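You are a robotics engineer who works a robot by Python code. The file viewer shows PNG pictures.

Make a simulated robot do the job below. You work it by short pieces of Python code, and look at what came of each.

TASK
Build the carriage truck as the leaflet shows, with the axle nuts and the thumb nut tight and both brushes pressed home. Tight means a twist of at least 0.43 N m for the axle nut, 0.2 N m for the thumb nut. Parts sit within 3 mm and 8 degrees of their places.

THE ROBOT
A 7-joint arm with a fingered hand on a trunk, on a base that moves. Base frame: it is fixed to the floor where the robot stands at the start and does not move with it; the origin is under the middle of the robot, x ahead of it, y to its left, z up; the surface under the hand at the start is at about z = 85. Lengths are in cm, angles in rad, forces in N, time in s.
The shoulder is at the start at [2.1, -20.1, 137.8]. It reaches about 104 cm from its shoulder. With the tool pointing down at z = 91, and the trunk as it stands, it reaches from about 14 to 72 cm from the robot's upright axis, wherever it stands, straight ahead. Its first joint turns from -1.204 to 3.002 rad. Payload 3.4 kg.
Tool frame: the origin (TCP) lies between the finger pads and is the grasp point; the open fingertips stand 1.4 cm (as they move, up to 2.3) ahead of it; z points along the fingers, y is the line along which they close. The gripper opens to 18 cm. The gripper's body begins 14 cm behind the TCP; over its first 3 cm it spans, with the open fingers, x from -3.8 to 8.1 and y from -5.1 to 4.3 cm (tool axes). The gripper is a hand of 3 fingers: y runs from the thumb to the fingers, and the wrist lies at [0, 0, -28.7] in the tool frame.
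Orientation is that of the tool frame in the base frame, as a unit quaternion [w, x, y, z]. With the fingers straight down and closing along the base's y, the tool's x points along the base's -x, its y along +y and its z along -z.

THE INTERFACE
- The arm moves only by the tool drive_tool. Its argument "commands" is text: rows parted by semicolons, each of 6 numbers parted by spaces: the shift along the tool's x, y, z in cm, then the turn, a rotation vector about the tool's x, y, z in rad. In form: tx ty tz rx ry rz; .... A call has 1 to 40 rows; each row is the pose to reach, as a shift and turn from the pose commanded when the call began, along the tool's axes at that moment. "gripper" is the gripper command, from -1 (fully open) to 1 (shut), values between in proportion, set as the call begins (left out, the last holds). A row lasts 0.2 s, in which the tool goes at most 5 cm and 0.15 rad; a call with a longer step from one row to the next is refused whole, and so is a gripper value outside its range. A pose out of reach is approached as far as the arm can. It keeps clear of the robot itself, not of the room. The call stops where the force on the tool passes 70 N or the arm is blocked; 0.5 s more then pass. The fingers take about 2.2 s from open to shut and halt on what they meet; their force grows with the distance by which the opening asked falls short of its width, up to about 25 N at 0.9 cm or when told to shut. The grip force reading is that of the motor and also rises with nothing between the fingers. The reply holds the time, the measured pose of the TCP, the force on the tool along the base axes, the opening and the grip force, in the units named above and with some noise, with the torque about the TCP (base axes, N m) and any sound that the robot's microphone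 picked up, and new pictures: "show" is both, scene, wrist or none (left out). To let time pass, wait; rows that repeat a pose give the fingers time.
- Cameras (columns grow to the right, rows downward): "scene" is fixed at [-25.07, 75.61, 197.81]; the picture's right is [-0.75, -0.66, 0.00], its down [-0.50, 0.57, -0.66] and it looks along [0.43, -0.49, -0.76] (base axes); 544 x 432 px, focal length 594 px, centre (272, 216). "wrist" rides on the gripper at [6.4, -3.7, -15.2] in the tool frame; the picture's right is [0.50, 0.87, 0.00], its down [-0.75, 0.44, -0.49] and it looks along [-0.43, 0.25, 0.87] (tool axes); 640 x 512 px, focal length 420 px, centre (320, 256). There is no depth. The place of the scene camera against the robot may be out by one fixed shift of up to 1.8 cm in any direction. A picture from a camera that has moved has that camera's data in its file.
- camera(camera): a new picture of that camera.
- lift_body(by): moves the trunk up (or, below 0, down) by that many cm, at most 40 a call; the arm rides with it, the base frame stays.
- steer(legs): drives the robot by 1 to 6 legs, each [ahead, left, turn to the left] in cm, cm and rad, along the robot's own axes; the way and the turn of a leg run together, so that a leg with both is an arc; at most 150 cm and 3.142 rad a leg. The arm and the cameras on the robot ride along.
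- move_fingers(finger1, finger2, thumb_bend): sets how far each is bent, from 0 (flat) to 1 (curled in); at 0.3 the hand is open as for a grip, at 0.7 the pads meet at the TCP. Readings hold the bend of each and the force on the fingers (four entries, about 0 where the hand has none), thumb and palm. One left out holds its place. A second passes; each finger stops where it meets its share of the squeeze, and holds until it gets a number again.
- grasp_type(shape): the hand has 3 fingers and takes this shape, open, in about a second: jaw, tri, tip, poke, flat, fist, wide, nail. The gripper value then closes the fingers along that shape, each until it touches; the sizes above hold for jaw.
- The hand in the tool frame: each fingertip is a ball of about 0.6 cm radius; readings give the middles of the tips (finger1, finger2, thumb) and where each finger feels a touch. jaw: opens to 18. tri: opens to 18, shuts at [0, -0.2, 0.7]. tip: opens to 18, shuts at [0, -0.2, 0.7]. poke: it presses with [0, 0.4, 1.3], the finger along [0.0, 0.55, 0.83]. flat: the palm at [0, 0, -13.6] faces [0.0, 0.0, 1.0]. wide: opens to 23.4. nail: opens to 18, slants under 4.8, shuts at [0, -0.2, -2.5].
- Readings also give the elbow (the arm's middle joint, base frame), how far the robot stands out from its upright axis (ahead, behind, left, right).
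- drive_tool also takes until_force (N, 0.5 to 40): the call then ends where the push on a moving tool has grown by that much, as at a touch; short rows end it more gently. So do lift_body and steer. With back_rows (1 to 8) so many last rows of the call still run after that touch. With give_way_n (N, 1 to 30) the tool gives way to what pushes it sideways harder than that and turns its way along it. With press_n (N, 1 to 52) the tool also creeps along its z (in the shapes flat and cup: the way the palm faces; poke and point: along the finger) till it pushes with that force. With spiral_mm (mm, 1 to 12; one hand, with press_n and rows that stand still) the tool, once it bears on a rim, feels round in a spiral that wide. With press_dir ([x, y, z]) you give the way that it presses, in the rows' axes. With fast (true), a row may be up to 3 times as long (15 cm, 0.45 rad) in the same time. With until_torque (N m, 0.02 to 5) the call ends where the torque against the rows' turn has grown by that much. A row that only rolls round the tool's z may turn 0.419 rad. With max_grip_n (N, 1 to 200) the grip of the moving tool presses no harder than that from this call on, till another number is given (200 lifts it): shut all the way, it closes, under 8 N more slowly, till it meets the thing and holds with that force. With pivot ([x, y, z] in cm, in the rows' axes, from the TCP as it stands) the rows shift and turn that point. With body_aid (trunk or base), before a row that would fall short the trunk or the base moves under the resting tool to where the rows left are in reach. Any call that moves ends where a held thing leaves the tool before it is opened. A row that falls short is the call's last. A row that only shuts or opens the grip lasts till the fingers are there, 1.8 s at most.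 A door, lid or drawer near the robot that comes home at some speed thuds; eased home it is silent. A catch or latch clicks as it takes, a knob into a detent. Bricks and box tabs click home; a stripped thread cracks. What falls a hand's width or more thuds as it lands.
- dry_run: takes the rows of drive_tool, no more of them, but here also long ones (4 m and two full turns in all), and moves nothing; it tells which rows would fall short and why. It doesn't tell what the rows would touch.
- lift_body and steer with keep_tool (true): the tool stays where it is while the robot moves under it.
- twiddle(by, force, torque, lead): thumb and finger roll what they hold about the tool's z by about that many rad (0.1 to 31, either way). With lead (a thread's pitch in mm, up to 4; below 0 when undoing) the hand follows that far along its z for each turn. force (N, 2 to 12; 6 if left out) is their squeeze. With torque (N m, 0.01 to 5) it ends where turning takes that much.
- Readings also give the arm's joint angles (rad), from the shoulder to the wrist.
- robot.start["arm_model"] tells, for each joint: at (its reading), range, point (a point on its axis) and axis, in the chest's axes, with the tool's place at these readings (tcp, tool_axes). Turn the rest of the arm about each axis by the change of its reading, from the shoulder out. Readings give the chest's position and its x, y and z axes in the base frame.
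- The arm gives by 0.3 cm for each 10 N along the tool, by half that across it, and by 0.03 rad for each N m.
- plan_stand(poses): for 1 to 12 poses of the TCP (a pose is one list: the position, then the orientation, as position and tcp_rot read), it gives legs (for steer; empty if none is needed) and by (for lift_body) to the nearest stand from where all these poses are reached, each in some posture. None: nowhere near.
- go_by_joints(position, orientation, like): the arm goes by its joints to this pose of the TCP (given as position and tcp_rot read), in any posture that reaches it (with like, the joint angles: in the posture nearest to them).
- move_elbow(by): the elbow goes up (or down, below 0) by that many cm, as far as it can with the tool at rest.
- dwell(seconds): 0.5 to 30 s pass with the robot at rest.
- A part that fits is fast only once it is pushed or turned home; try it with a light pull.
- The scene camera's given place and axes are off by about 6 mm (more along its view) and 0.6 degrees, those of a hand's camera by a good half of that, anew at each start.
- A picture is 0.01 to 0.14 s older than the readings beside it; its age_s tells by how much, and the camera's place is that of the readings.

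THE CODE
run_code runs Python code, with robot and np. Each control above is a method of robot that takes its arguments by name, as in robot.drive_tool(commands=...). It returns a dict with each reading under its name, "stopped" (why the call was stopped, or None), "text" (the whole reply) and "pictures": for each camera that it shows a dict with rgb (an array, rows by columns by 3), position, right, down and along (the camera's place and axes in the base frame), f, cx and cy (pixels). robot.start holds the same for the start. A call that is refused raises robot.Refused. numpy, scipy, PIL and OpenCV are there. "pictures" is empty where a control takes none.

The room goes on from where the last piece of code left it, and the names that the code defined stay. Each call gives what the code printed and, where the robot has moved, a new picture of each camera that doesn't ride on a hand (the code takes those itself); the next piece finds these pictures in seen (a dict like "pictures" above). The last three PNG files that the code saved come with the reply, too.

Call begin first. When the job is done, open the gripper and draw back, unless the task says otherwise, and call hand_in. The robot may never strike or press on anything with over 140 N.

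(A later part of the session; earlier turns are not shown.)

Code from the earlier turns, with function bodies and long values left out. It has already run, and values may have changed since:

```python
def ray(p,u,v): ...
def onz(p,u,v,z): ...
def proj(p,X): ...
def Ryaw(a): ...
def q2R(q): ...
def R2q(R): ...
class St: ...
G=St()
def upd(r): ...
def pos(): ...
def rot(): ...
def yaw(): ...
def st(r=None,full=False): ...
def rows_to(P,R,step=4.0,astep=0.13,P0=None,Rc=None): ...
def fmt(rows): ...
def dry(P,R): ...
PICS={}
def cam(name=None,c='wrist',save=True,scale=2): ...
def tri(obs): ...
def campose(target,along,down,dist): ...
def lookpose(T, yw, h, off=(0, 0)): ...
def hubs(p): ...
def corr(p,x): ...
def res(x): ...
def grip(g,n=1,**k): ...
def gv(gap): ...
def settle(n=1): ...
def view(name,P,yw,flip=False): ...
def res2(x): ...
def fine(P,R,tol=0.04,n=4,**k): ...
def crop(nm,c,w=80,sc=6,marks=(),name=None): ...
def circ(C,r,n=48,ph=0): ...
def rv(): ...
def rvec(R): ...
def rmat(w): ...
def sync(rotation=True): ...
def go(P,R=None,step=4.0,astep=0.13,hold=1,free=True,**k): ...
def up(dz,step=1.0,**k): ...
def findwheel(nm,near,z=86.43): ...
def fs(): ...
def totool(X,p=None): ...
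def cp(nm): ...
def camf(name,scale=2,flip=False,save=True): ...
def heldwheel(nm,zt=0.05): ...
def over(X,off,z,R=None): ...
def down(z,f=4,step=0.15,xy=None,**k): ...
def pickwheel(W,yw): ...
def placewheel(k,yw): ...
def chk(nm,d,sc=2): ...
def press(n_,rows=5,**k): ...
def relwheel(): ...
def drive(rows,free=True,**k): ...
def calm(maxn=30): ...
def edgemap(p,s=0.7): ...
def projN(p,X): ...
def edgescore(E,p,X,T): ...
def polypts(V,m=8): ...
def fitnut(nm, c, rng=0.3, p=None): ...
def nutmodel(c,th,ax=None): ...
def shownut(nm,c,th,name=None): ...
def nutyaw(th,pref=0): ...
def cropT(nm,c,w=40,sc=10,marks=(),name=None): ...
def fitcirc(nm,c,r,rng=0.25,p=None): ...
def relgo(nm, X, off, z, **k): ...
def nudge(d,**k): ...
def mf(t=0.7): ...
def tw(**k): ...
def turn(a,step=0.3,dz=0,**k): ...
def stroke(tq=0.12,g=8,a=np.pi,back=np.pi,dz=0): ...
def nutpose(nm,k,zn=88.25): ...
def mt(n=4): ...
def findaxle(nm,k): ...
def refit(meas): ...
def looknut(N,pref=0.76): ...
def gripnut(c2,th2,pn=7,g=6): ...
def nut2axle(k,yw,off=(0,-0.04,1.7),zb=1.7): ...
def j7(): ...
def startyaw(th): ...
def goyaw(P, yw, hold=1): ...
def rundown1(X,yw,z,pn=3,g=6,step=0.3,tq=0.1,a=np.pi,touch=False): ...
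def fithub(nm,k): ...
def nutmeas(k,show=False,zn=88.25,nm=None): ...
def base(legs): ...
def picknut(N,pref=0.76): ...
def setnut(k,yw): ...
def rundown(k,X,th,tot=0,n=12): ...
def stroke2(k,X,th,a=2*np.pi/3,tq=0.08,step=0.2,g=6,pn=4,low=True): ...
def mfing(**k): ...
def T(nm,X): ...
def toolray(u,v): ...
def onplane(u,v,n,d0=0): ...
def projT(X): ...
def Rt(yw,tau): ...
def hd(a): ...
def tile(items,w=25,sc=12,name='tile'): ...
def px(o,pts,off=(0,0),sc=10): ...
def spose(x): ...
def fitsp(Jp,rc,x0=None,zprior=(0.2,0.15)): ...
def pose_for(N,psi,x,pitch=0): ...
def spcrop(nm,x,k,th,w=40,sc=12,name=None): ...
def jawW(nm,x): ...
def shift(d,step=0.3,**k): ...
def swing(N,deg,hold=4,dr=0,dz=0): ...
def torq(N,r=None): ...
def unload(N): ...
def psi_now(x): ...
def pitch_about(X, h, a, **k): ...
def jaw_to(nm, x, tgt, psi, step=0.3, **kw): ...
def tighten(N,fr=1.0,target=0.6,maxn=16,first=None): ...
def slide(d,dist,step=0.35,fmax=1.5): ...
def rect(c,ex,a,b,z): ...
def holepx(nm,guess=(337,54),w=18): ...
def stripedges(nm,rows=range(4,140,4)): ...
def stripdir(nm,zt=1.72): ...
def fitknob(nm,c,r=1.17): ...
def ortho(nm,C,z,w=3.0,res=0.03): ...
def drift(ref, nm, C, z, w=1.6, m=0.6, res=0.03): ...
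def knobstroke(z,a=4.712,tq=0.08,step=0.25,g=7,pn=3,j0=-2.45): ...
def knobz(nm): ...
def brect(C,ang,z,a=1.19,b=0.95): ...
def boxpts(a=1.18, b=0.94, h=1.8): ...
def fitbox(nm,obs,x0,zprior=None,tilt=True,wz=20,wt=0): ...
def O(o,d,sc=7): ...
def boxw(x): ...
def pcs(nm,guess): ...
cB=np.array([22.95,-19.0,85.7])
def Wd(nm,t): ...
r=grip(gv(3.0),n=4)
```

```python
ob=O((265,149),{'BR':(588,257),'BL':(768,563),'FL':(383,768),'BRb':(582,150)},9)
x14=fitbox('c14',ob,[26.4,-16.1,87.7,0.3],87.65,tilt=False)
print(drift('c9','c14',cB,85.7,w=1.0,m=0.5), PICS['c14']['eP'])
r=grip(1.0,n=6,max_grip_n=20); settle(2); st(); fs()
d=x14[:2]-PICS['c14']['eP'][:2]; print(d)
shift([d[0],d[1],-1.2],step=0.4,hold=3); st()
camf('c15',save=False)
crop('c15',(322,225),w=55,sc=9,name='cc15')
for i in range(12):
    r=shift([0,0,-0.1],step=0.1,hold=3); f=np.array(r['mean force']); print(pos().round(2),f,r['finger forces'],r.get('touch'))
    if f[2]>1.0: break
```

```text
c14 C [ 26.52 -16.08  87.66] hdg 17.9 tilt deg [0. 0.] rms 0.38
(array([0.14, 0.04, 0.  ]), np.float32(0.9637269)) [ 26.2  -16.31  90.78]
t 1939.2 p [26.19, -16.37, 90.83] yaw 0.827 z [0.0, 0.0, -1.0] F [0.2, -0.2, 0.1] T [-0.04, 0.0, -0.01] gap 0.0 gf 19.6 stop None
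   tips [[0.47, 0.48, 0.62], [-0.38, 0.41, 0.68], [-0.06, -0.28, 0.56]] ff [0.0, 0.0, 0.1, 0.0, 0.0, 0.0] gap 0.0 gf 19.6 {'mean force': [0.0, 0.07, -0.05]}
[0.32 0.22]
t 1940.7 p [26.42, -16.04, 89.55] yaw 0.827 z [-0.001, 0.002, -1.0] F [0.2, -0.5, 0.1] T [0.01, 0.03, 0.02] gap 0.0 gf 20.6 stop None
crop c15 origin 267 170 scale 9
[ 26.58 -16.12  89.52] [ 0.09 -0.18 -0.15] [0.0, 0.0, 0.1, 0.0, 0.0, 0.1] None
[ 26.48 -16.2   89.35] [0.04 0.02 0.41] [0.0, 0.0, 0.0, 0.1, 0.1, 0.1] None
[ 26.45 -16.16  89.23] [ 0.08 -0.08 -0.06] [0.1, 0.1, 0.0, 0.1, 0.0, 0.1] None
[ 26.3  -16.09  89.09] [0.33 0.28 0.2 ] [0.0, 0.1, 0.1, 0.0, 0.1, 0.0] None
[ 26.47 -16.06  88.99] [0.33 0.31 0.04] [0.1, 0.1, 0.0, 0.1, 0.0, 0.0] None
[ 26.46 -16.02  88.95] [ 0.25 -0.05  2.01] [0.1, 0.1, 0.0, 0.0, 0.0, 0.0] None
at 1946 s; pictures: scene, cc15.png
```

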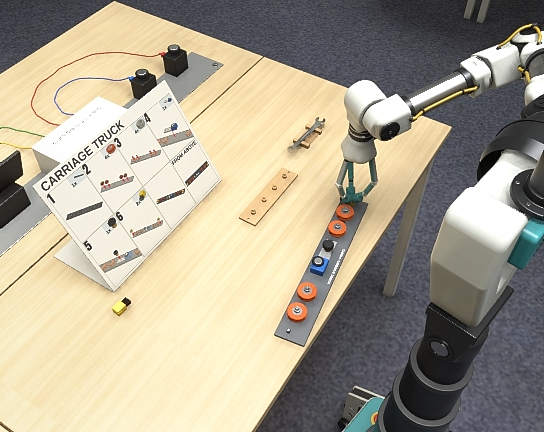

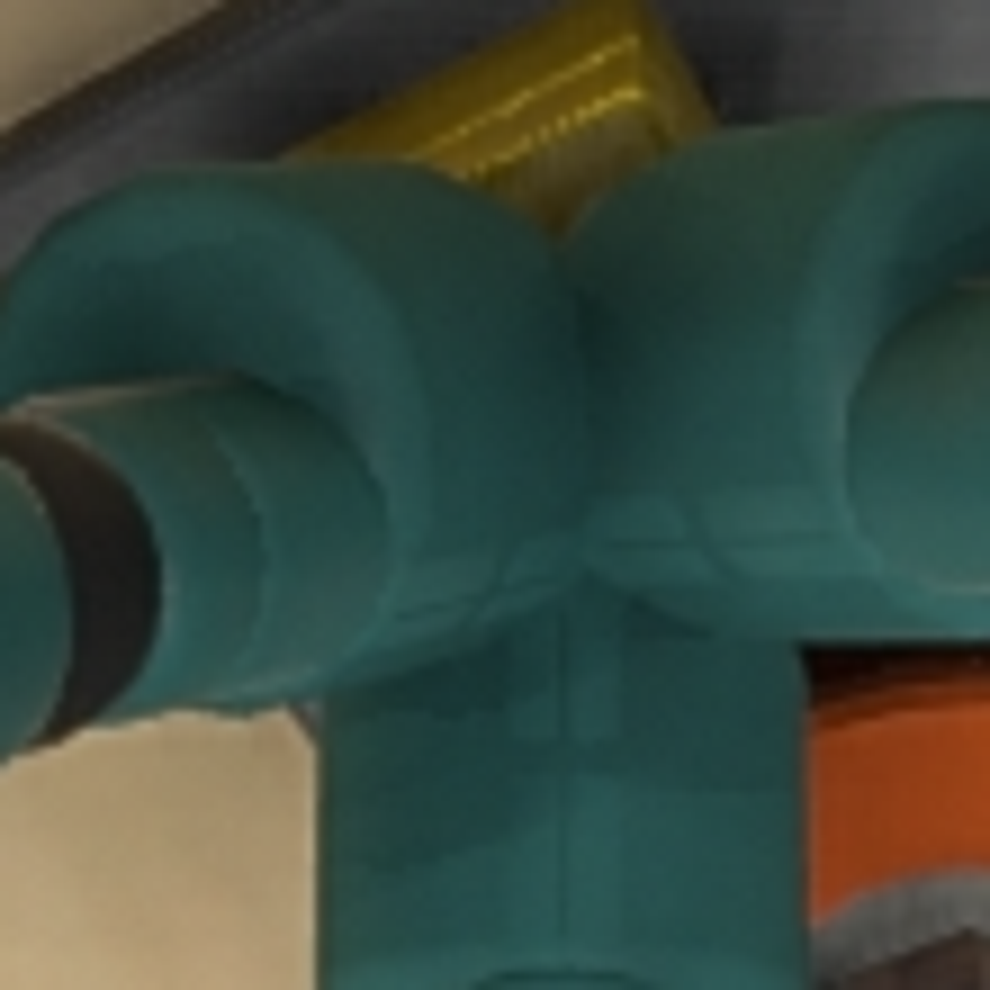

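```python
def snd(r):
    return [l for l in r['text'].split('\n') if any(w in l.lower() for w in ('sound','click','heard','thud','crack'))]
log=[]
for i in range(16):
    r=shift([0,0,-0.1],step=0.1,hold=3); f=np.array(r['mean force']); print(pos().round(2),f,r['finger forces'],r['fingertips'],snd(r),r['stopped'])
    log.append((pos()[2],f[2]))
    if f[2]>28 or np.linalg.norm(f[:2])>5 or r['stopped']: break
print(r['text'])
```

```text
SOUND: ['heard: snap']
[ 26.47 -16.05  88.96] [-0.23 -0.5   3.43] [0.0, 0.0, 0.0, 0.0, 0.0, 0.0] [[0.47, 0.48, 0.62], [-0.38, 0.41, 0.68], [-0.06, -0.28, 0.56]] ['heard: snap'] None
[ 26.46 -16.03  88.94] [-0.03 -1.15  7.45] [0.0, 0.0, 0.1, 0.0, 0.0, 0.1] [[0.47, 0.48, 0.62], [-0.38, 0.41, 0.68], [-0.06, -0.28, 0.56]] [] None
[ 26.47 -16.04  88.94] [-1.15 -0.4   8.24] [0.0, 0.0, 0.0, 0.0, 0.1, 0.1] [[0.47, 0.48, 0.62], [-0.38, 0.41, 0.68], [-0.06, -0.28, 0.56]] [] None
[ 26.49 -16.06  89.1 ] [-1.7  -0.67 10.23] [0.0, 0.0, 0.0, 0.0, 0.0, 0.1] [[0.47, 0.48, 0.62], [-0.38, 0.41, 0.68], [-0.06, -0.28, 0.56]] [] None
[ 26.49 -16.05  89.09] [-2.33 -0.97 12.59] [0.0, 0.0, 0.1, 0.0, 0.1, 0.0] [[0.47, 0.48, 0.62], [-0.32, 0.39, 0.68], [-0.06, -0.28, 0.56]] [] None
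[ 26.49 -16.05  89.08] [-2.72 -0.79 14.87] [0.1, 0.1, 0.0, 0.0, 0.1, 0.1] [[0.47, 0.48, 0.62], [-0.32, 0.39, 0.68], [-0.06, -0.28, 0.56]] [] None
[ 26.47 -16.05  89.08] [-2.22 -0.51 16.72] [0.1, 0.1, 0.0, 0.0, 0.0, 0.0] [[0.47, 0.48, 0.62], [-0.32, 0.39, 0.68], [-0.06, -0.28, 0.56]] [] None
[ 26.49 -16.05  89.07] [-4.16  0.1  20.08] [0.1, 0.0, 0.1, 0.0, 0.0, 0.0] [[0.41, 0.4, 0.67], [-0.3, 0.44, 0.58], [-0.06, -0.28, 0.56]] [] None
[ 26.49 -16.04  89.06] [-3.98 -0.49 21.81] [0.0, 0.1, 0.1, 0.0, 0.0, 0.0] [[0.41, 0.4, 0.67], [-0.3, 0.44, 0.58], [-0.06, -0.28, 0.56]] [] None
[ 26.5  -16.05  89.05] [-3.74  0.11 23.6 ] [0.0, 0.0, 0.1, 0.1, 0.0, 0.0] [[0.41, 0.4, 0.67], [-0.3, 0.44, 0.58], [-0.06, -0.28, 0.56]] [] None
[ 26.48 -16.05  88.89] [-3.64 -1.2  25.9 ] [0.0, 0.0, 0.1, 0.0, 0.1, 0.0] [[0.41, 0.4, 0.67], [-0.3, 0.44, 0.58], [-0.06, -0.28, 0.56]] [] None
[ 26.49 -16.05  88.89] [-4.58 -1.56 27.74] [0.0, 0.1, 0.0, 0.0, 0.0, 0.0] [[0.41, 0.4, 0.67], [-0.3, 0.44, 0.58], [-0.06, -0.28, 0.56]] [] None
[ 26.49 -16.05  88.88] [-4.68 -1.58 29.21] [0.0, 0.0, 0.0, 0.0, 0.1, 0.1] [[0.41, 0.4, 0.67], [-0.3, 0.44, 0.58], [-0.06, -0.28, 0.56]] [] None
time: 1958.0
position: [26.49, -16.05, 88.88]
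tcp_rot: [0.002, -0.402, 0.916, -0.001]
wrist_force: [-4.1, -1.4, 30.6]
mean force: [-4.68, -1.58, 29.21]
wrist_torque: [-0.01, 0.12, -0.01]
finger_gap: 0.0
finger_force: 19.9
shape: jaw
bend: [0.7, 0.71, 0.71]
finger forces: [0.0, 0.0, 0.0, 0.0, 0.1, 0.1]
fingertips: [[0.41, 0.4, 0.67], [-0.3, 0.44, 0.58], [-0.06, -0.28, 0.56]]
joint angles: [1.059, 1.14, -1.583, 2.21, 1.098, -1.325, -1.278]
elbow: [2.99, -42.32, 127.74]
joints allow a turn about the tool's z of: [4.363, -1.745]
trunk travel left (down, up): [-47.6, 6.6]
robot x, y, heading: [-15.11, 11.81, -0.01]
stands out: [46.8, 28.2, 26.0, 61.1]
chest position: [-14.9, 11.24, 137.15]
chest axes: [[0.9999, -0.0116, -0.0008], [0.0116, 0.9999, 0.0034], [0.0008, -0.0034, 1.0]]
at 1958 s; pictures: scene
```

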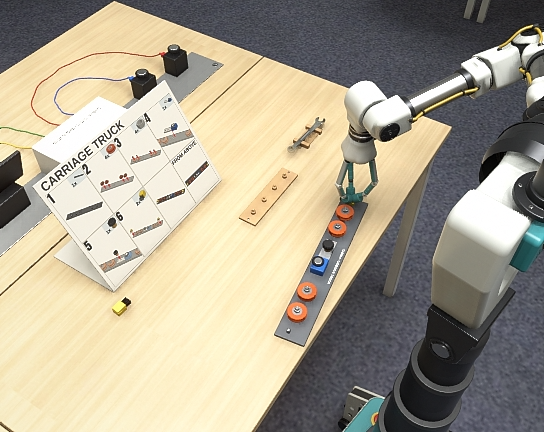

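```python
r=shift([0,0,1.2],step=0.2,hold=3); print(pos(),r['mean force'])
r=shift([0,0,0.6],step=0.2,hold=3); print(pos(),r['mean force'])
def feel(maxd=2.5,step=0.06,fth=1.2,pre=0):
    zs=[]
    if pre: shift([0,0,-pre],step=0.3,hold=2,until_force=3)
    z0=G.cP[2]; P=[]
    for i in range(int(maxd/step)):
        r=shift([0,0,-step],step=0.1,hold=2); f=np.array(r['mean force']); P.append(pos()[2]-G.cP[2])
        if f[2]>fth: break
    off=np.mean(P[:-1]) if len(P)>1 else P[0]
    print('touch at cmd z',round(G.cP[2],3),'F',f,'meas',pos().round(2),'est',round(G.cP[2]+off+f[2]*0.04,3),'n',len(P))
    return G.cP[2]+f[2]*0.04
zb=feel()
shift([0,0,1.2],step=0.3,hold=2)
# plate beside: towards the robot side, 3.0 cm from the pin
d=-3.0*hd(np.radians(17.7))-0.3*hd(np.radians(107.7))
shift(d,step=0.5,hold=2); st()
camf('c16')
```

```text
[ 26.5  -16.06  88.91] [-0.78, -0.28, 5.69]
[ 26.47 -16.22  89.45] [-0.43, 0.02, 0.27]
touch at cmd z 88.94 F [0.13 0.39 2.06] meas [ 26.51 -16.07  88.97] est 89.012 n 9
t 1971.3 p [23.9, -17.25, 90.12] yaw 0.827 z [-0.001, 0.002, -1.0] F [0.3, -0.5, -0.1] T [0.0, 0.02, 0.01] gap 0.0 gf 20.1 stop None
at 1971 s; pictures: scene, c16.png
```

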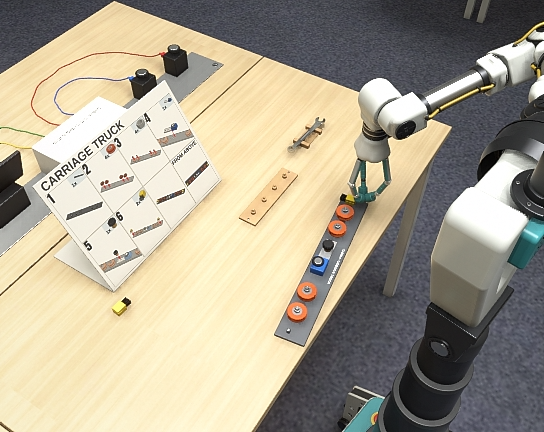

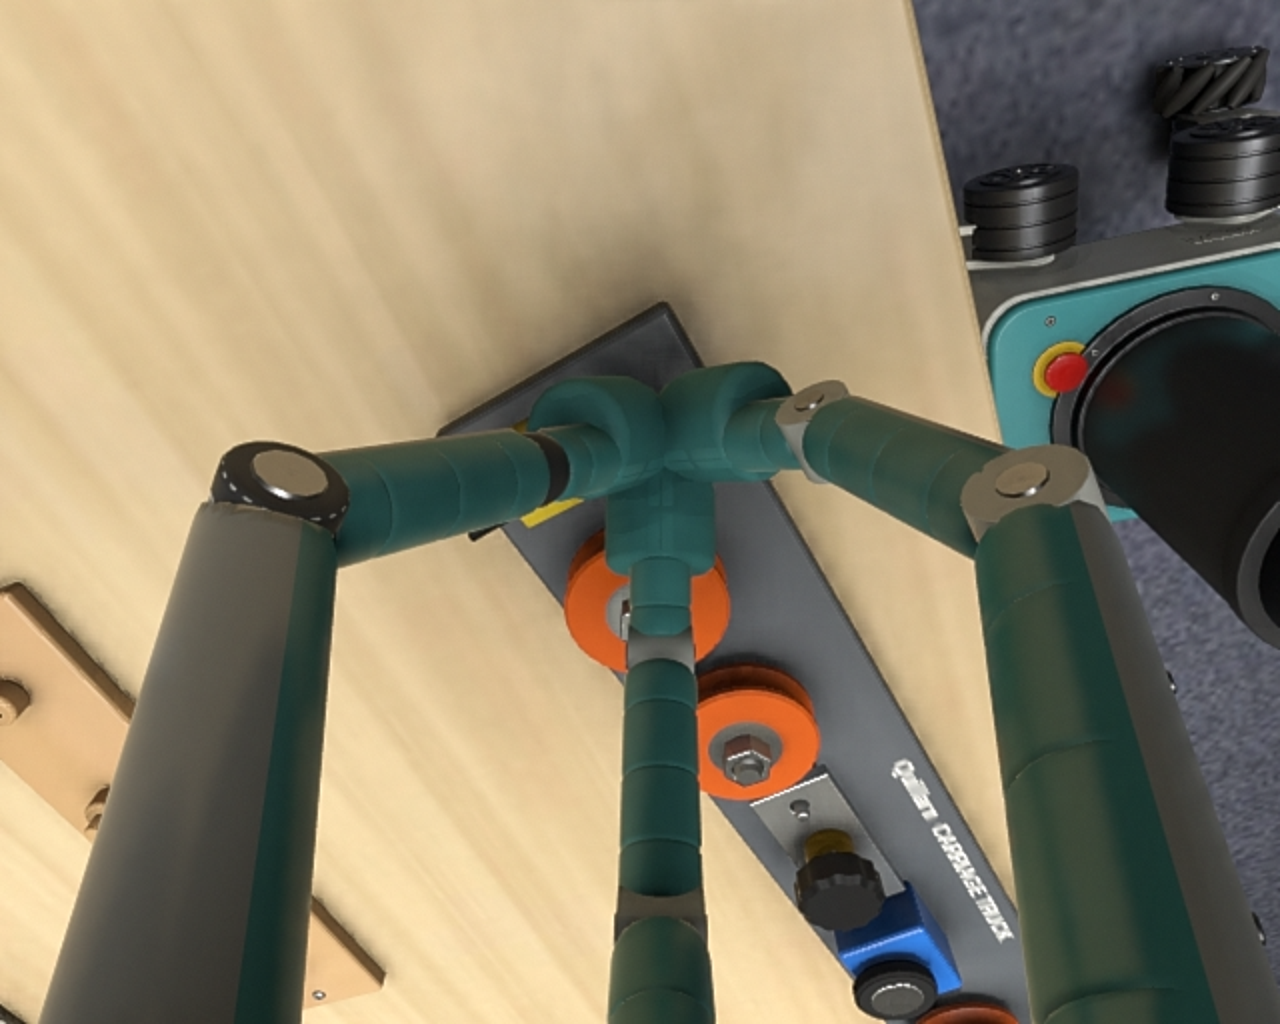

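```python
shift(-0.5*hd(np.radians(17.7)),step=0.3,hold=2); st()
zp=feel(pre=2.3,maxd=1.4); fs()
print('step',zb-zp)
shift([0,0,0.5],step=0.25,hold=1); up(4,1.0); st()
```

```text
t 1972.2 p [23.29, -17.45, 90.13] yaw 0.827 z [-0.001, 0.002, -1.0] F [0.2, -0.6, 0.1] T [0.0, 0.0, -0.01] gap 0.0 gf 19.9 stop None
touch at cmd z 87.12 F [-0.37 -0.01  1.96] meas [ 23.34 -17.43  87.15] est 87.19 n 12
   tips [[0.41, 0.4, 0.67], [-0.34, 0.49, 0.62], [0.04, -0.11, 0.64]] ff [0.1, 0.0, 0.0, 0.0, 0.0, 0.0] gap 0.0 gf 20.3 {'mean force': [-0.37, -0.01, 1.96]}
step 1.8240000000000265
t 1984.8 p [23.23, -17.41, 91.65] yaw 0.827 z [-0.001, 0.002, -1.0] F [0.0, -0.1, 0.3] T [0.01, -0.03, -0.05] gap 0.0 gf 19.8 stop None
at 1985 s; pictures: scene
```

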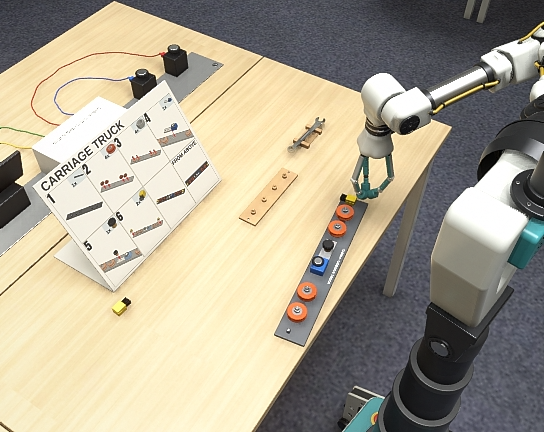

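```python
grip(gv(3.0),n=5,max_grip_n=6); sync()
go([26.36,-16.15,90.0],0.827,step=0.8); settle(4); st()
camf('c17',save=False)
crop('c17',(26.5,-16.1,87.5),w=55,sc=9,marks=list(brect((26.5,-16.1),np.radians(17.7),87.55,1.18,0.94)),name='cc17')
print(PICS['c17']['eP'])
```

```text
t 1990.0 p [26.47, -16.19, 90.03] yaw 0.827 z [-0.001, 0.002, -1.0] F [-0.2, -0.1, -0.3] T [-0.01, -0.01, -0.02] gap 2.98 gf 0.1 stop None
crop c17 origin 267 151 scale 9
[ 26.42 -16.08  89.98]
at 1990 s; pictures: scene, cc17.png
```

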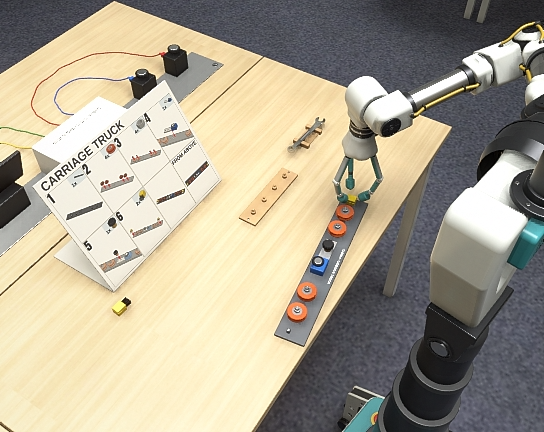

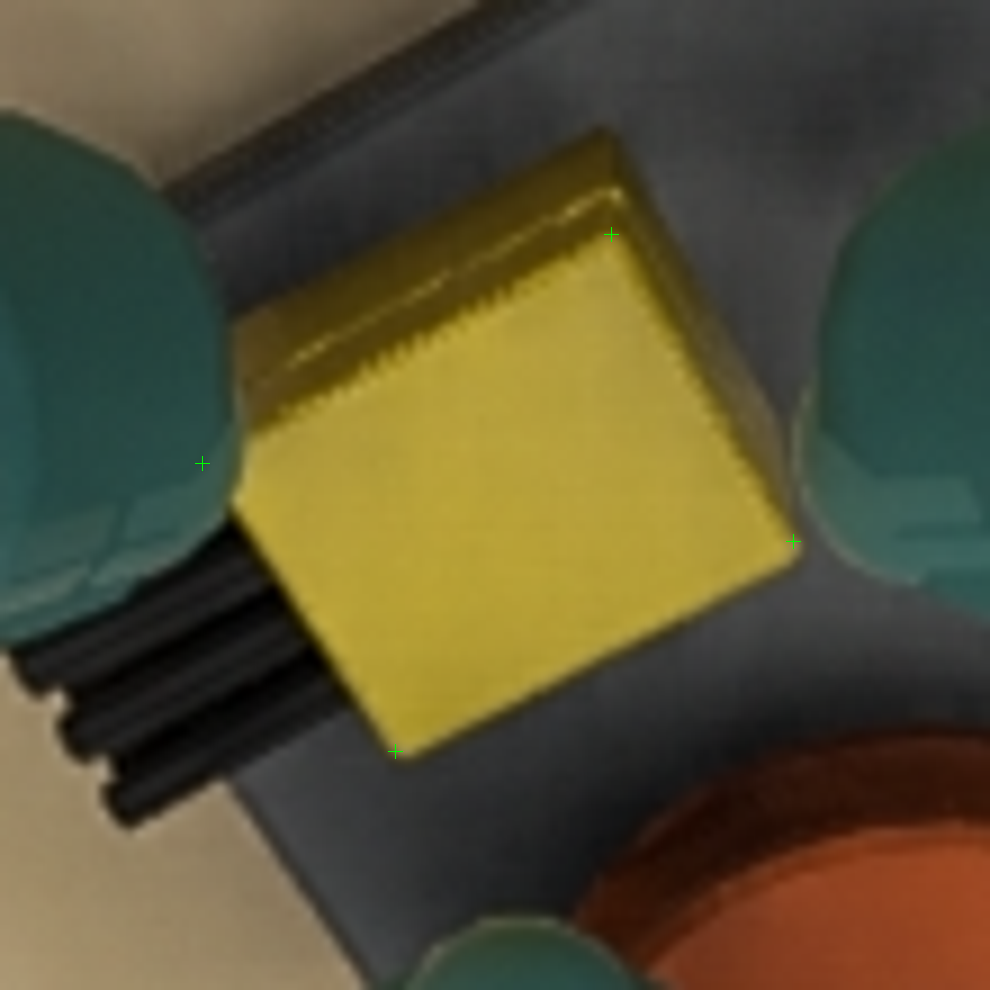

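```python
r=shift([-0.06,-0.06,-1.98],step=0.25,hold=3,until_force=2); print(pos(),r['mean force'],r['stopped'],r['finger forces'])
r=grip(1.0,n=6,max_grip_n=6); settle(4); st(); fs()
tot=0
for i in range(8):
    r=shift([0,0,0.05],step=0.1,hold=4); tot+=0.05; f=np.array(r['mean force']); print(round(tot,2),pos().round(2),f,r['finger forces'],snd(r))
    if f[2]<-1.3: break
camf('c18',save=False)
crop('c18',(322,225),w=55,sc=9,name='cc18')
```

```text
[ 26.4  -16.25  88.07] [0.14, -0.61, 0.77] None [0.1, 1.0, 0.0, 0.0, 0.1, 0.1]
t 1995.9 p [26.36, -16.27, 88.04] yaw 0.827 z [-0.001, 0.002, -1.0] F [-0.6, -0.3, 0.4] T [0.01, -0.03, 0.01] gap 1.94 gf 5.9 stop None
   tips [[1.22, 0.8, 0.73], [-1.34, 0.83, 0.86], [0.05, -1.67, 0.68]] ff [4.4, 6.2, 0.0, 0.1, 6.5, 0.1] gap 1.94 gf 5.9 {'mean force': [-0.38, -0.48, 0.07], 'touch': [[0.81, 0.43, 0.74], [-1.12, 0.59, 0.79], [-0.2, -1.23, 0.64]]}
0.05 [ 26.36 -16.27  88.04] [-0.88 -0.7   0.27] [4.4, 6.2, 0.1, 0.0, 6.6, 0.1] []
0.1 [ 26.36 -16.27  88.04] [-1.01 -0.89  0.11] [4.5, 6.2, 0.0, 0.0, 6.5, 0.1] []
0.15 [ 26.36 -16.27  88.04] [-0.84 -0.72  0.09] [4.4, 6.4, 0.0, 0.0, 6.5, 0.0] []
0.2 [ 26.36 -16.28  88.07] [-1.14 -0.02 -1.44] [4.3, 6.6, 0.0, 0.0, 6.0, 0.0] []
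crop c18 origin 267 170 scale 9
at 2000 s; pictures: scene, cc18.png
```

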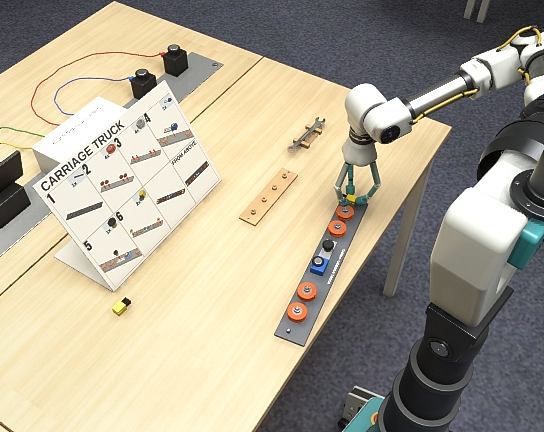

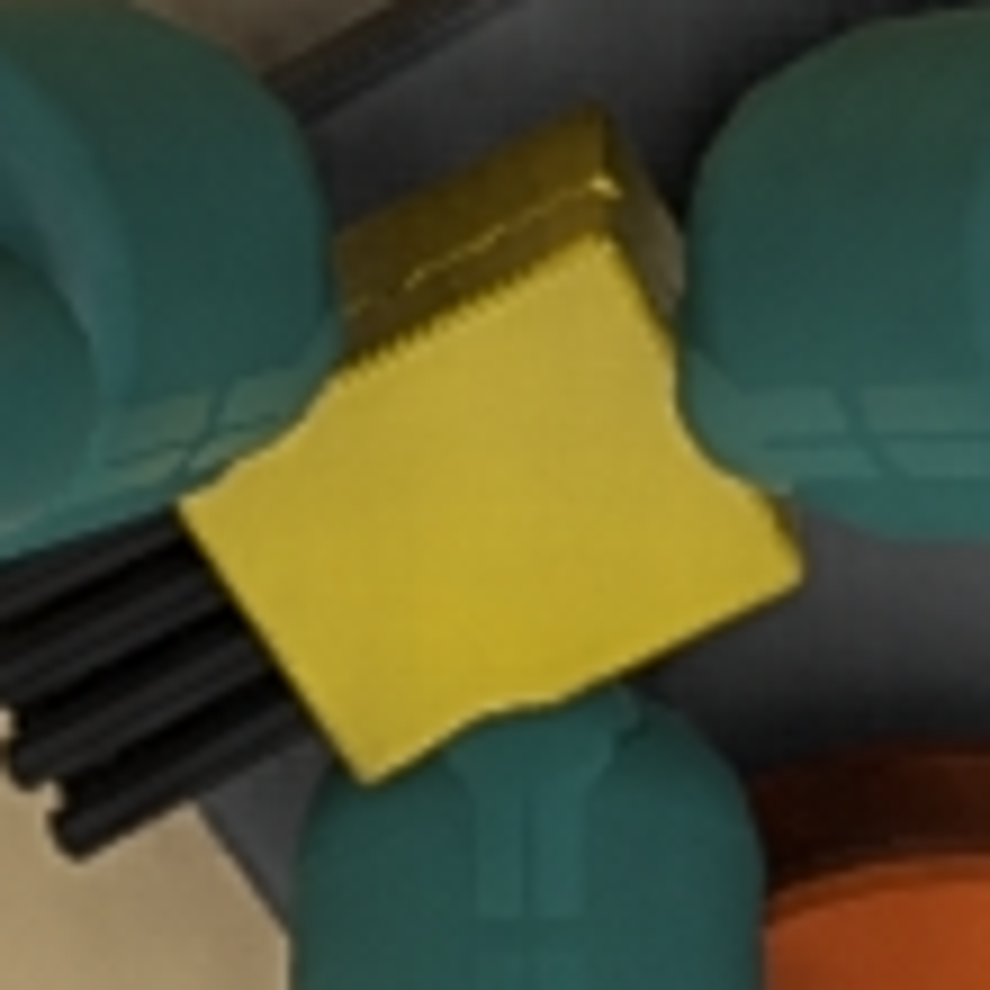

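```python
r=upd(robot.dwell(seconds=1.5)); print(r.get('mean force'),r['wrist_force'],snd(r))
r=shift([0,0,-0.12],step=0.1,hold=3); print(r['mean force'])
r=grip(gv(2.9),n=4); settle(2); st(); fs()
up(1.0,0.25); up(8,1.2); settle(2); st()
B1=np.array([45.8,43.8,86.87])
print(robot.plan_stand(poses=[[45.8,43.8,87.1,0,0.5,0.866,0]]))
```

```text
[-1.33, 0.53, -1.45] [-1.3, 0.9, -1.5] []
[-1.37, 0.53, -0.06]
t 2006.2 p [26.33, -16.21, 88.1] yaw 0.827 z [-0.001, 0.002, -1.0] F [0.5, -0.6, 0.1] T [-0.01, 0.01, -0.01] gap 2.91 gf 0.0 stop None
   tips [[1.89, 1.11, 0.67], [-1.84, 0.99, 0.77], [-0.01, -2.09, 0.64]] ff [0.0, 0.1, 0.1, 0.1, 0.0, 0.0] gap 2.91 gf 0.0 {'mean force': [0.19, -0.17, -0.27]}
t 2010.2 p [26.38, -16.18, 97.21] yaw 0.827 z [-0.001, 0.002, -1.0] F [0.0, 1.3, 0.6] T [0.01, 0.0, 0.01] gap 2.91 gf 0.0 stop None
{'stopped': None, 'text': 'legs: [[15.0, 15.0, 0.0]]\nby: -10.0', 'legs': [[15.0, 15.0, 0.0]], 'by': -10.0, 'pictures': {}}
at 2010 s; pictures: scene
```

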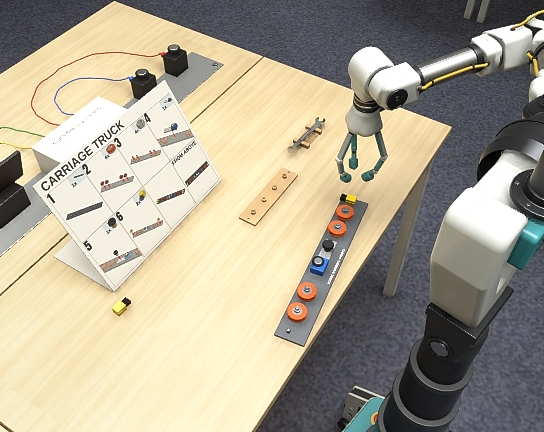

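```python
sync(); go([30,14,97.5],-0.2,step=2.5,astep=0.1); settle(2); st()
r=upd(robot.steer(legs=[[-0.1,16.9,0]],keep_tool=True)); print(r['stopped']); calm(); sync()
yb=np.radians(-60)
print(dry([45.8,43.8,87.1],Ryaw(yb))['text'])
grip(gv(5.0),n=2)
go([43.0,43.0,96],yb,step=2.5,astep=0.1); settle(6); st(); print(j7())
camf('d1')
```

```text
t 2014.7 p [29.83, 13.89, 97.05] yaw -0.202 z [-0.006, -0.003, -1.0] F [0.0, -0.5, 0.3] T [0.02, -0.01, 0.03] gap 2.91 gf 0.1 stop None
None
calm after 3 [-15.02, 29.03, -0.012] [-14.46, 27.88, 136.94]
every row is in reach
fingertips at the last pose, as now bent (base frame): [[45.8, 45.8, 86.3], [47.5, 42.6, 86.3], [43.9, 42.7, 86.3]]
every row is in reach
fingertips at the last pose, as now bent (base frame): [[45.8, 45.8, 86.3], [47.5, 42.6, 86.3], [43.9, 42.7, 86.3]]
t 2028.8 p [42.82, 42.89, 95.89] yaw -1.047 z [-0.003, -0.001, -1.0] F [0.1, 0.1, -0.2] T [0.0, 0.04, 0.0] gap 4.94 gf 0.0 stop None
0.747
at 2029 s; pictures: scene, d1.png
```

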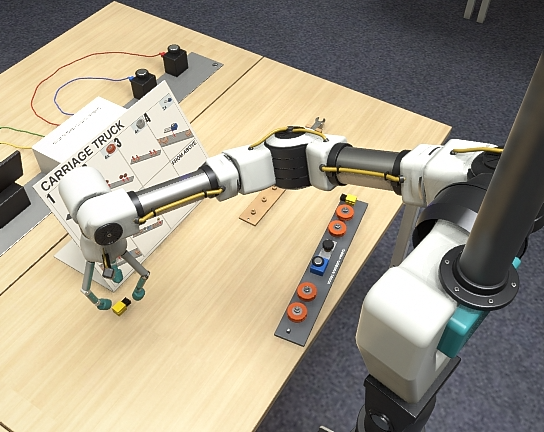

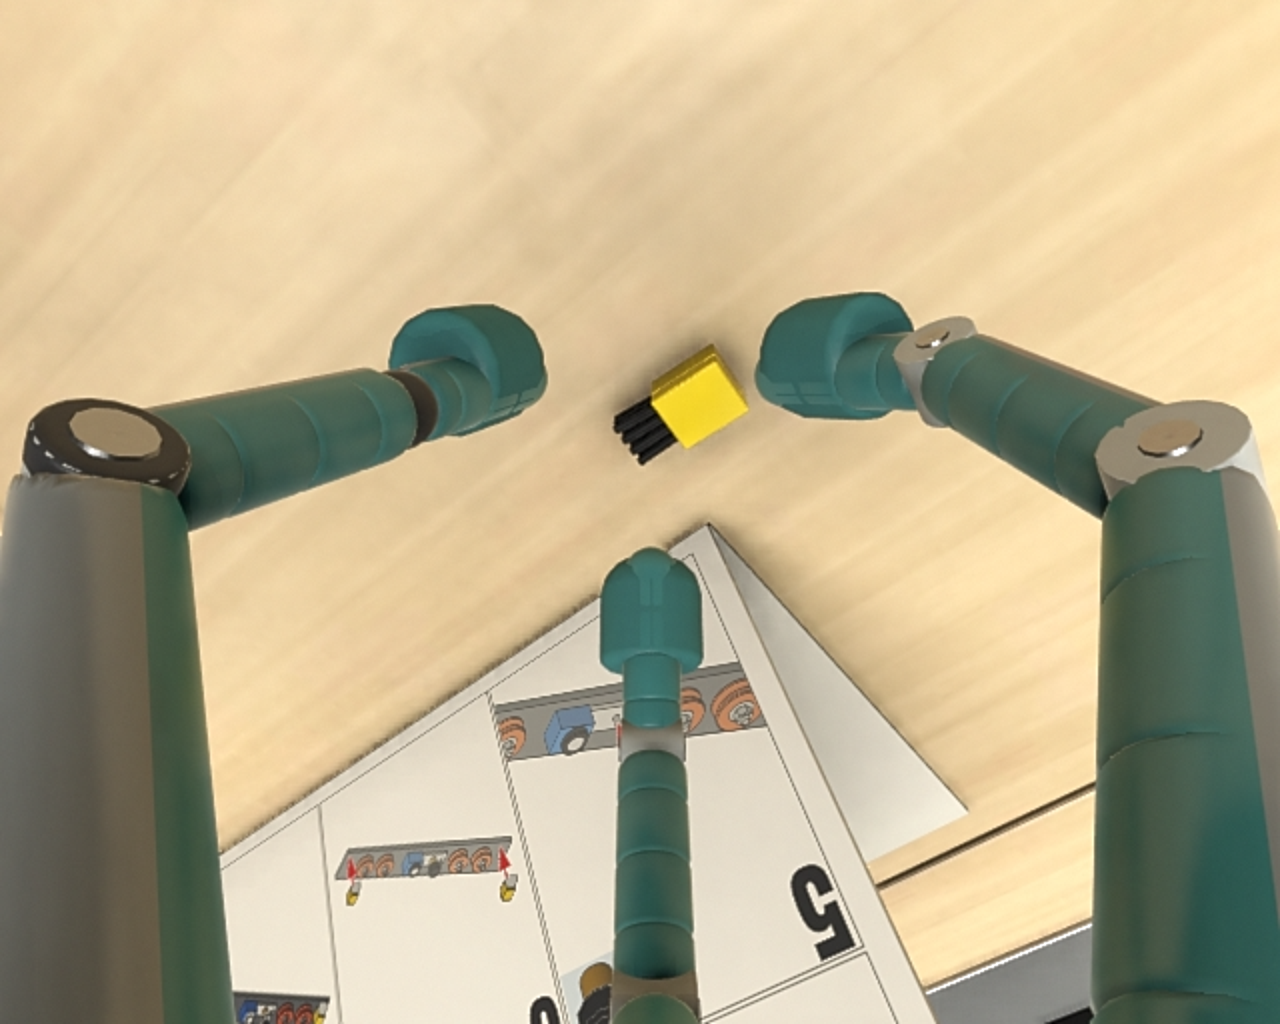

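```python
ob={'FR':np.array([651,397])/2,'BR':np.array([715,361])/2,'BL':np.array([749,409])/2,'FL':np.array([688,449])/2,'BRb':np.array([712,344])/2}
xb=fitbox('d1',ob,[45.8,43.8,86.87,-1.5],86.87,tilt=False)
print('leaflet',onz(cp('d1'),709/2,522/2,85.07),onz(cp('d1'),222/2,852/2,85.07))
yb=xb[3]+np.radians(30); B1=xb[:3].copy()
grip(gv(3.6),n=3); sync()
go([B1[0]-0.3,B1[1],92],yb,step=1.0,until_force=3); settle(5); sync()
r=go([B1[0],B1[1],89.3],yb,step=0.5,until_force=3); settle(6); st(); print(r['stopped'])
camf('d2')
crop('d2',B1,w=70,sc=7,marks=list(brect(B1,xb[3],86.87)),name='dd2')
```

```text
d1 C [45.85 43.11 86.87] hdg -85.8 tilt deg [0. 0.] rms 0.93
leaflet [50.67 41.   85.07] [55.08 13.06 85.07]
t 2040.5 p [45.7, 43.12, 89.39] yaw -0.979 z [0.01, 0.002, -1.0] F [-0.1, 0.9, -0.1] T [-0.01, 0.01, 0.02] gap 3.56 gf 0.0 stop None
None
crop d2 origin 256 138 scale 7
at 2040 s; pictures: scene, d2.png, dd2.png
```

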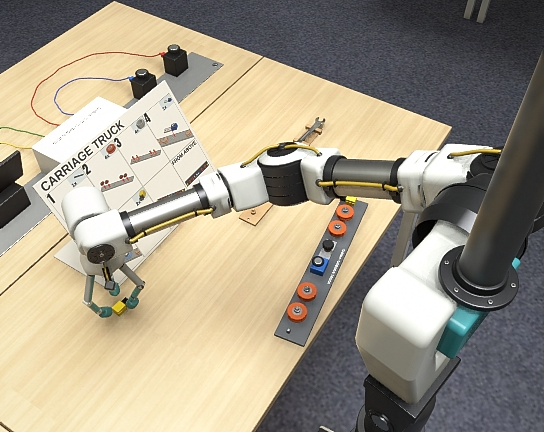

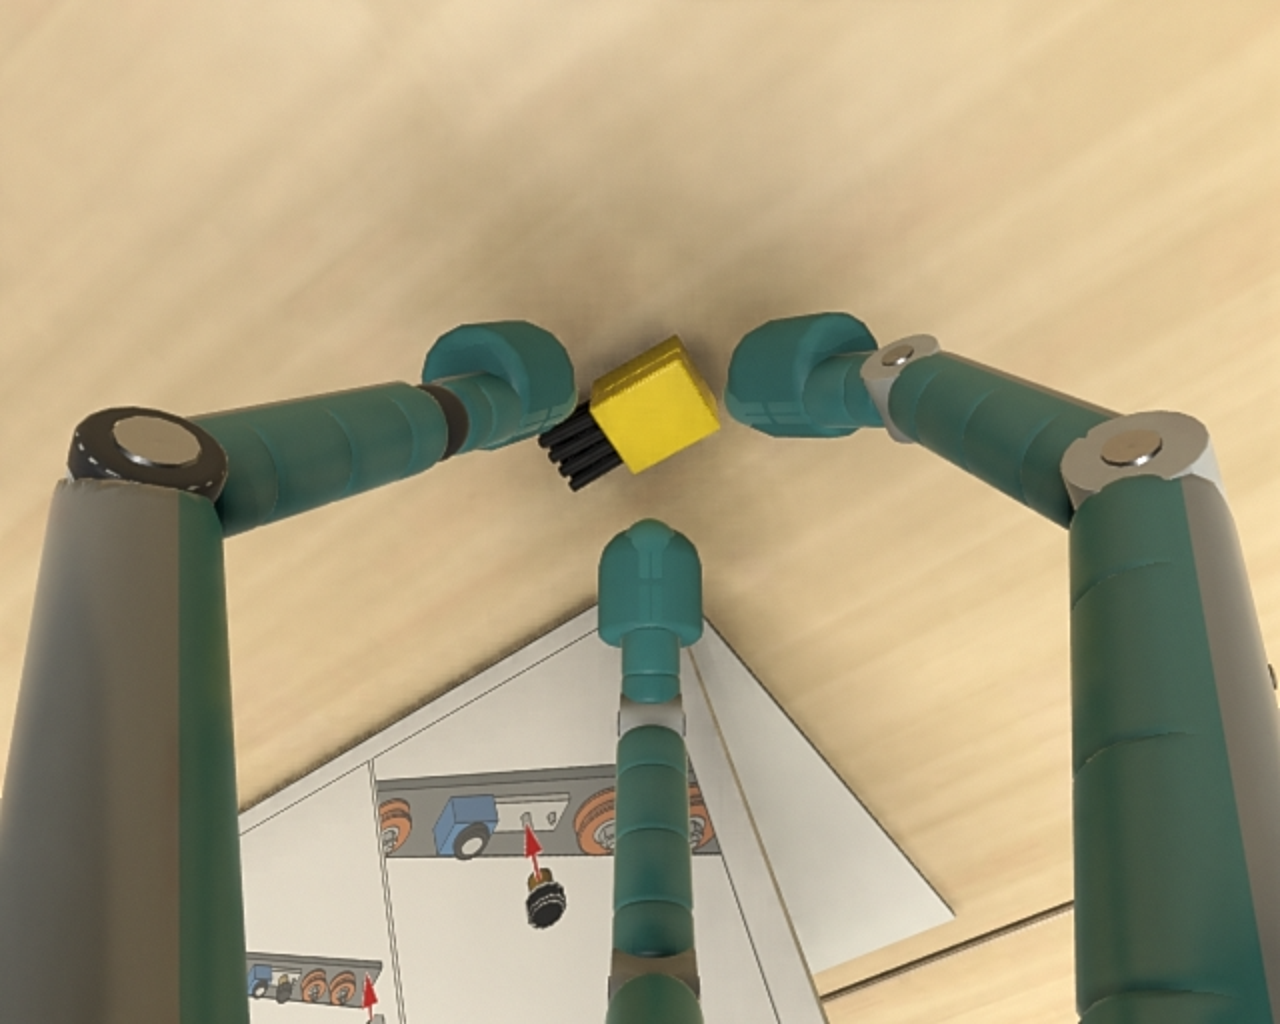

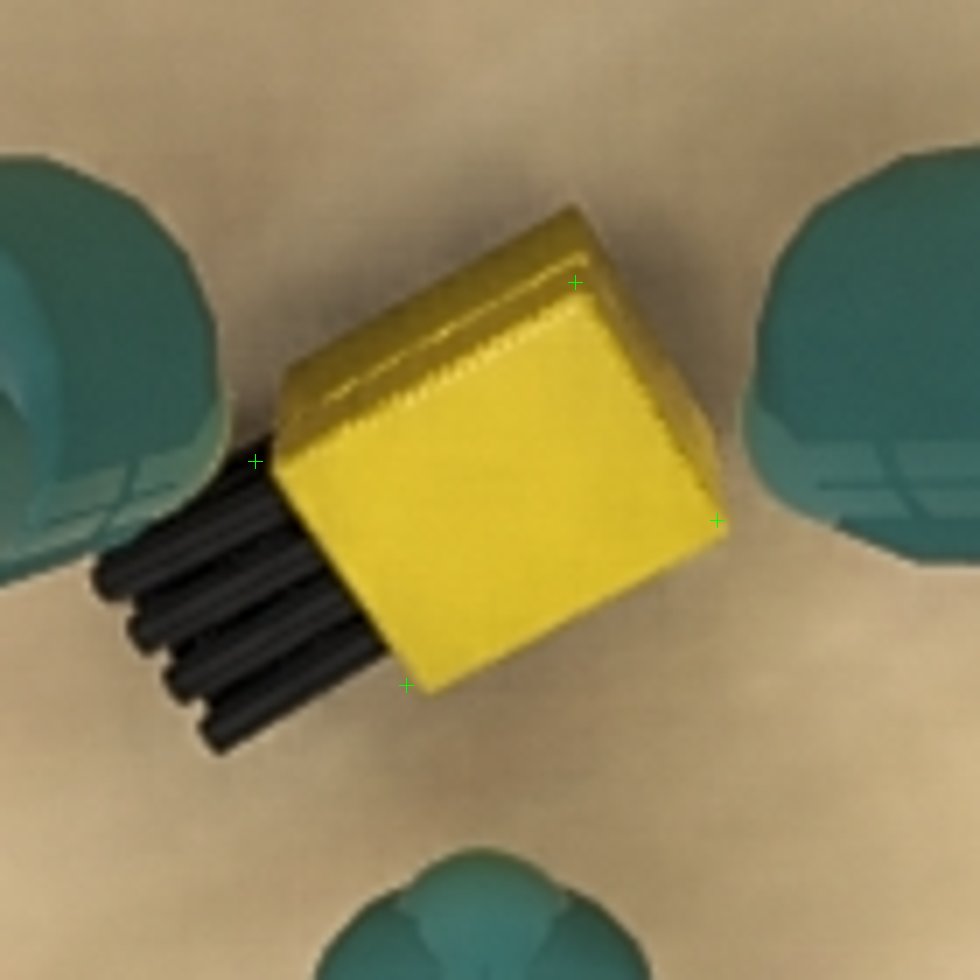

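```python
ob=O((256,138),{'FR':(272,466),'BR':(586,292),'BL':(730,533),'FL':(427,697),'FRb':(284,372),'BRb':(576,202)})
xb=fitbox('d2',ob,[45.8,43.1,86.87,-1.5],86.87,tilt=False); B1=xb[:3].copy()
tg=B1[:2]-0.15*hd(xb[3])[:2]; e=PICS['d2']['eP']; print(e,tg)
sync(); go(G.cP.copy(),xb[3]+np.radians(30.5)); settle(3); st()
d=tg-e[:2]
shift([d[0],d[1],-0.7],step=0.3,hold=3); st()
r=shift([0,0,87.15-(e[2]-0.7)],step=0.25,hold=3,until_force=2.5); print(r['stopped']); settle(3); st(); fs()
camf('d3',save=False)
crop('d3',(325,228),w=70,sc=7,name='dd3')
```

```text
d2 C [45.96 43.17 86.88] hdg -85.4 tilt deg [0. 0.] rms 0.41
[45.73 43.09 89.36] [45.94 43.32]
t 2042.7 p [45.68, 43.17, 89.37] yaw -0.956 z [-0.005, 0.003, -1.0] F [0.6, -0.3, -0.2] T [-0.01, -0.01, 0.01] gap 3.56 gf 0.0 stop None
t 2044.0 p [45.9, 43.31, 88.57] yaw -0.956 z [-0.008, 0.002, -1.0] F [0.6, 0.3, 0.1] T [0.0, 0.02, 0.01] gap 3.56 gf 0.1 stop None
None
t 2047.7 p [45.94, 43.3, 87.26] yaw -0.956 z [-0.005, 0.003, -1.0] F [0.3, 1.4, 0.2] T [-0.01, -0.02, 0.0] gap 3.56 gf 0.0 stop None
   tips [[2.23, 1.22, 0.7], [-2.11, 1.18, 0.71], [0.06, -2.5, 0.65]] ff [0.0, 0.0, 0.0, 0.0, 0.0, 0.0] gap 3.56 gf 0.0 {'mean force': [-0.05, 0.04, -0.02]}
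crop d3 origin 255 158 scale 7
at 2048 s; pictures: scene, dd3.png
```

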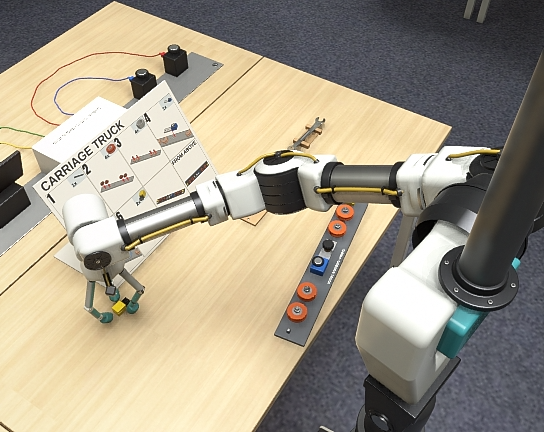

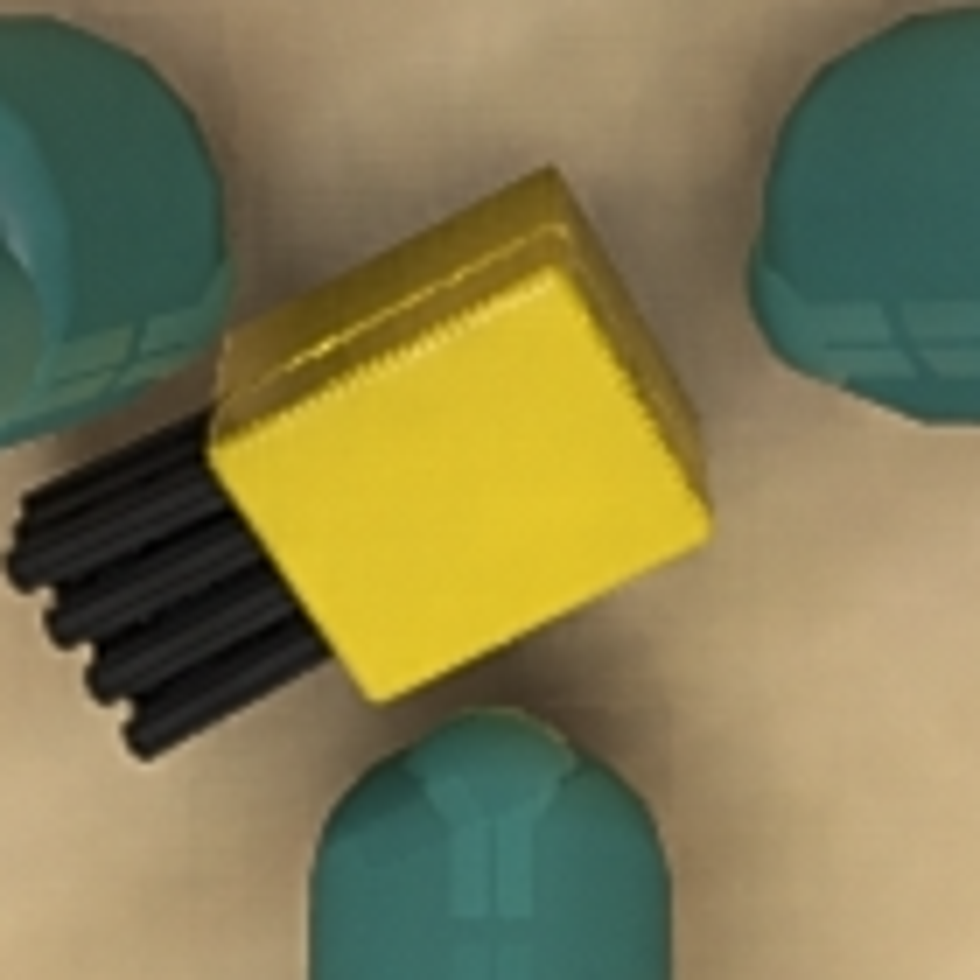

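```python
shift([0,0,-0.08],hold=2); st(); camf('d3b',save=False)
r=grip(1.0,n=6,max_grip_n=6); settle(3); st(); fs()
r=grip(1.0,n=4,max_grip_n=7); settle(3); st(); fs()
camf('d4',save=False)
up(1.2,0.3); settle(2); fs()
up(3.0,0.6); settle(4); st(); fs()
camf('d5',save=False)
crop('d4',(320,226),w=45,sc=12,name='dd4')
crop('d5',(320,226),w=45,sc=12,name='dd5')
print(PICS['d4']['eP'],PICS['d3b']['eP'])
```

```text
t 2048.4 p [45.94, 43.31, 87.26] yaw -0.956 z [-0.005, 0.003, -1.0] F [0.6, 0.3, -0.9] T [0.01, 0.01, -0.01] gap 3.56 gf 0.0 stop None
t 2051.7 p [45.9, 43.34, 87.07] yaw -0.956 z [-0.005, 0.003, -1.0] F [0.2, -0.1, 1.1] T [-0.01, -0.03, -0.01] gap 1.94 gf 5.5 stop None
   tips [[1.28, 0.66, 0.7], [-1.51, 0.86, 0.73], [0.02, -1.49, 0.68]] ff [4.0, 5.8, 0.1, 0.1, 5.7, 0.0] gap 1.94 gf 5.5 {'mean force': [0.14, 0.15, 0.76], 'touch': [[0.92, 0.47, 0.69], [-1.33, 0.62, 0.66], [-0.15, -1.05, 0.75]]}
t 2054.1 p [45.9, 43.35, 87.07] yaw -0.956 z [-0.005, 0.003, -1.0] F [-0.7, 0.8, 0.9] T [0.03, 0.01, 0.03] gap 1.94 gf 6.5 stop None
   tips [[1.26, 0.73, 0.71], [-1.51, 0.86, 0.73], [0.02, -1.49, 0.68]] ff [4.9, 6.9, 0.0, 0.0, 6.5, 0.1] gap 1.94 gf 6.5 {'mean force': [-0.04, 0.26, 0.5], 'touch': [[0.87, 0.56, 0.65], [-1.26, 0.66, 0.72], [-0.21, -1.11, 0.69]]}
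   tips [[1.26, 0.73, 0.71], [-1.51, 0.86, 0.73], [0.02, -1.49, 0.68]] ff [4.5, 7.0, 0.0, 0.0, 6.9, 0.1] gap 1.98 gf 6.7 {'mean force': [-0.01, 0.03, -0.18], 'touch': [[0.98, 0.5, 0.71], [-1.32, 0.48, 0.73], [-0.19, -1.17, 0.74]]}
t 2060.4 p [45.84, 43.25, 91.13] yaw -0.956 z [-0.005, 0.003, -1.0] F [0.6, -0.7, -0.2] T [0.0, -0.01, -0.01] gap 1.98 gf 6.9 stop None
   tips [[1.26, 0.73, 0.71], [-1.51, 0.86, 0.73], [0.02, -1.49, 0.68]] ff [4.5, 7.0, 0.0, 0.0, 6.8, 0.0] gap 1.98 gf 6.9 {'mean force': [-0.15, -0.01, -0.12], 'touch': [[0.82, 0.56, 0.74], [-1.33, 0.53, 0.73], [-0.25, -1.23, 0.72]]}
crop d4 origin 275 181 scale 12
crop d5 origin 275 181 scale 12
[45.97 43.34 87.  ] [45.91 43.33 87.14]
at 2060 s; pictures: scene, dd4.png, dd5.png
```

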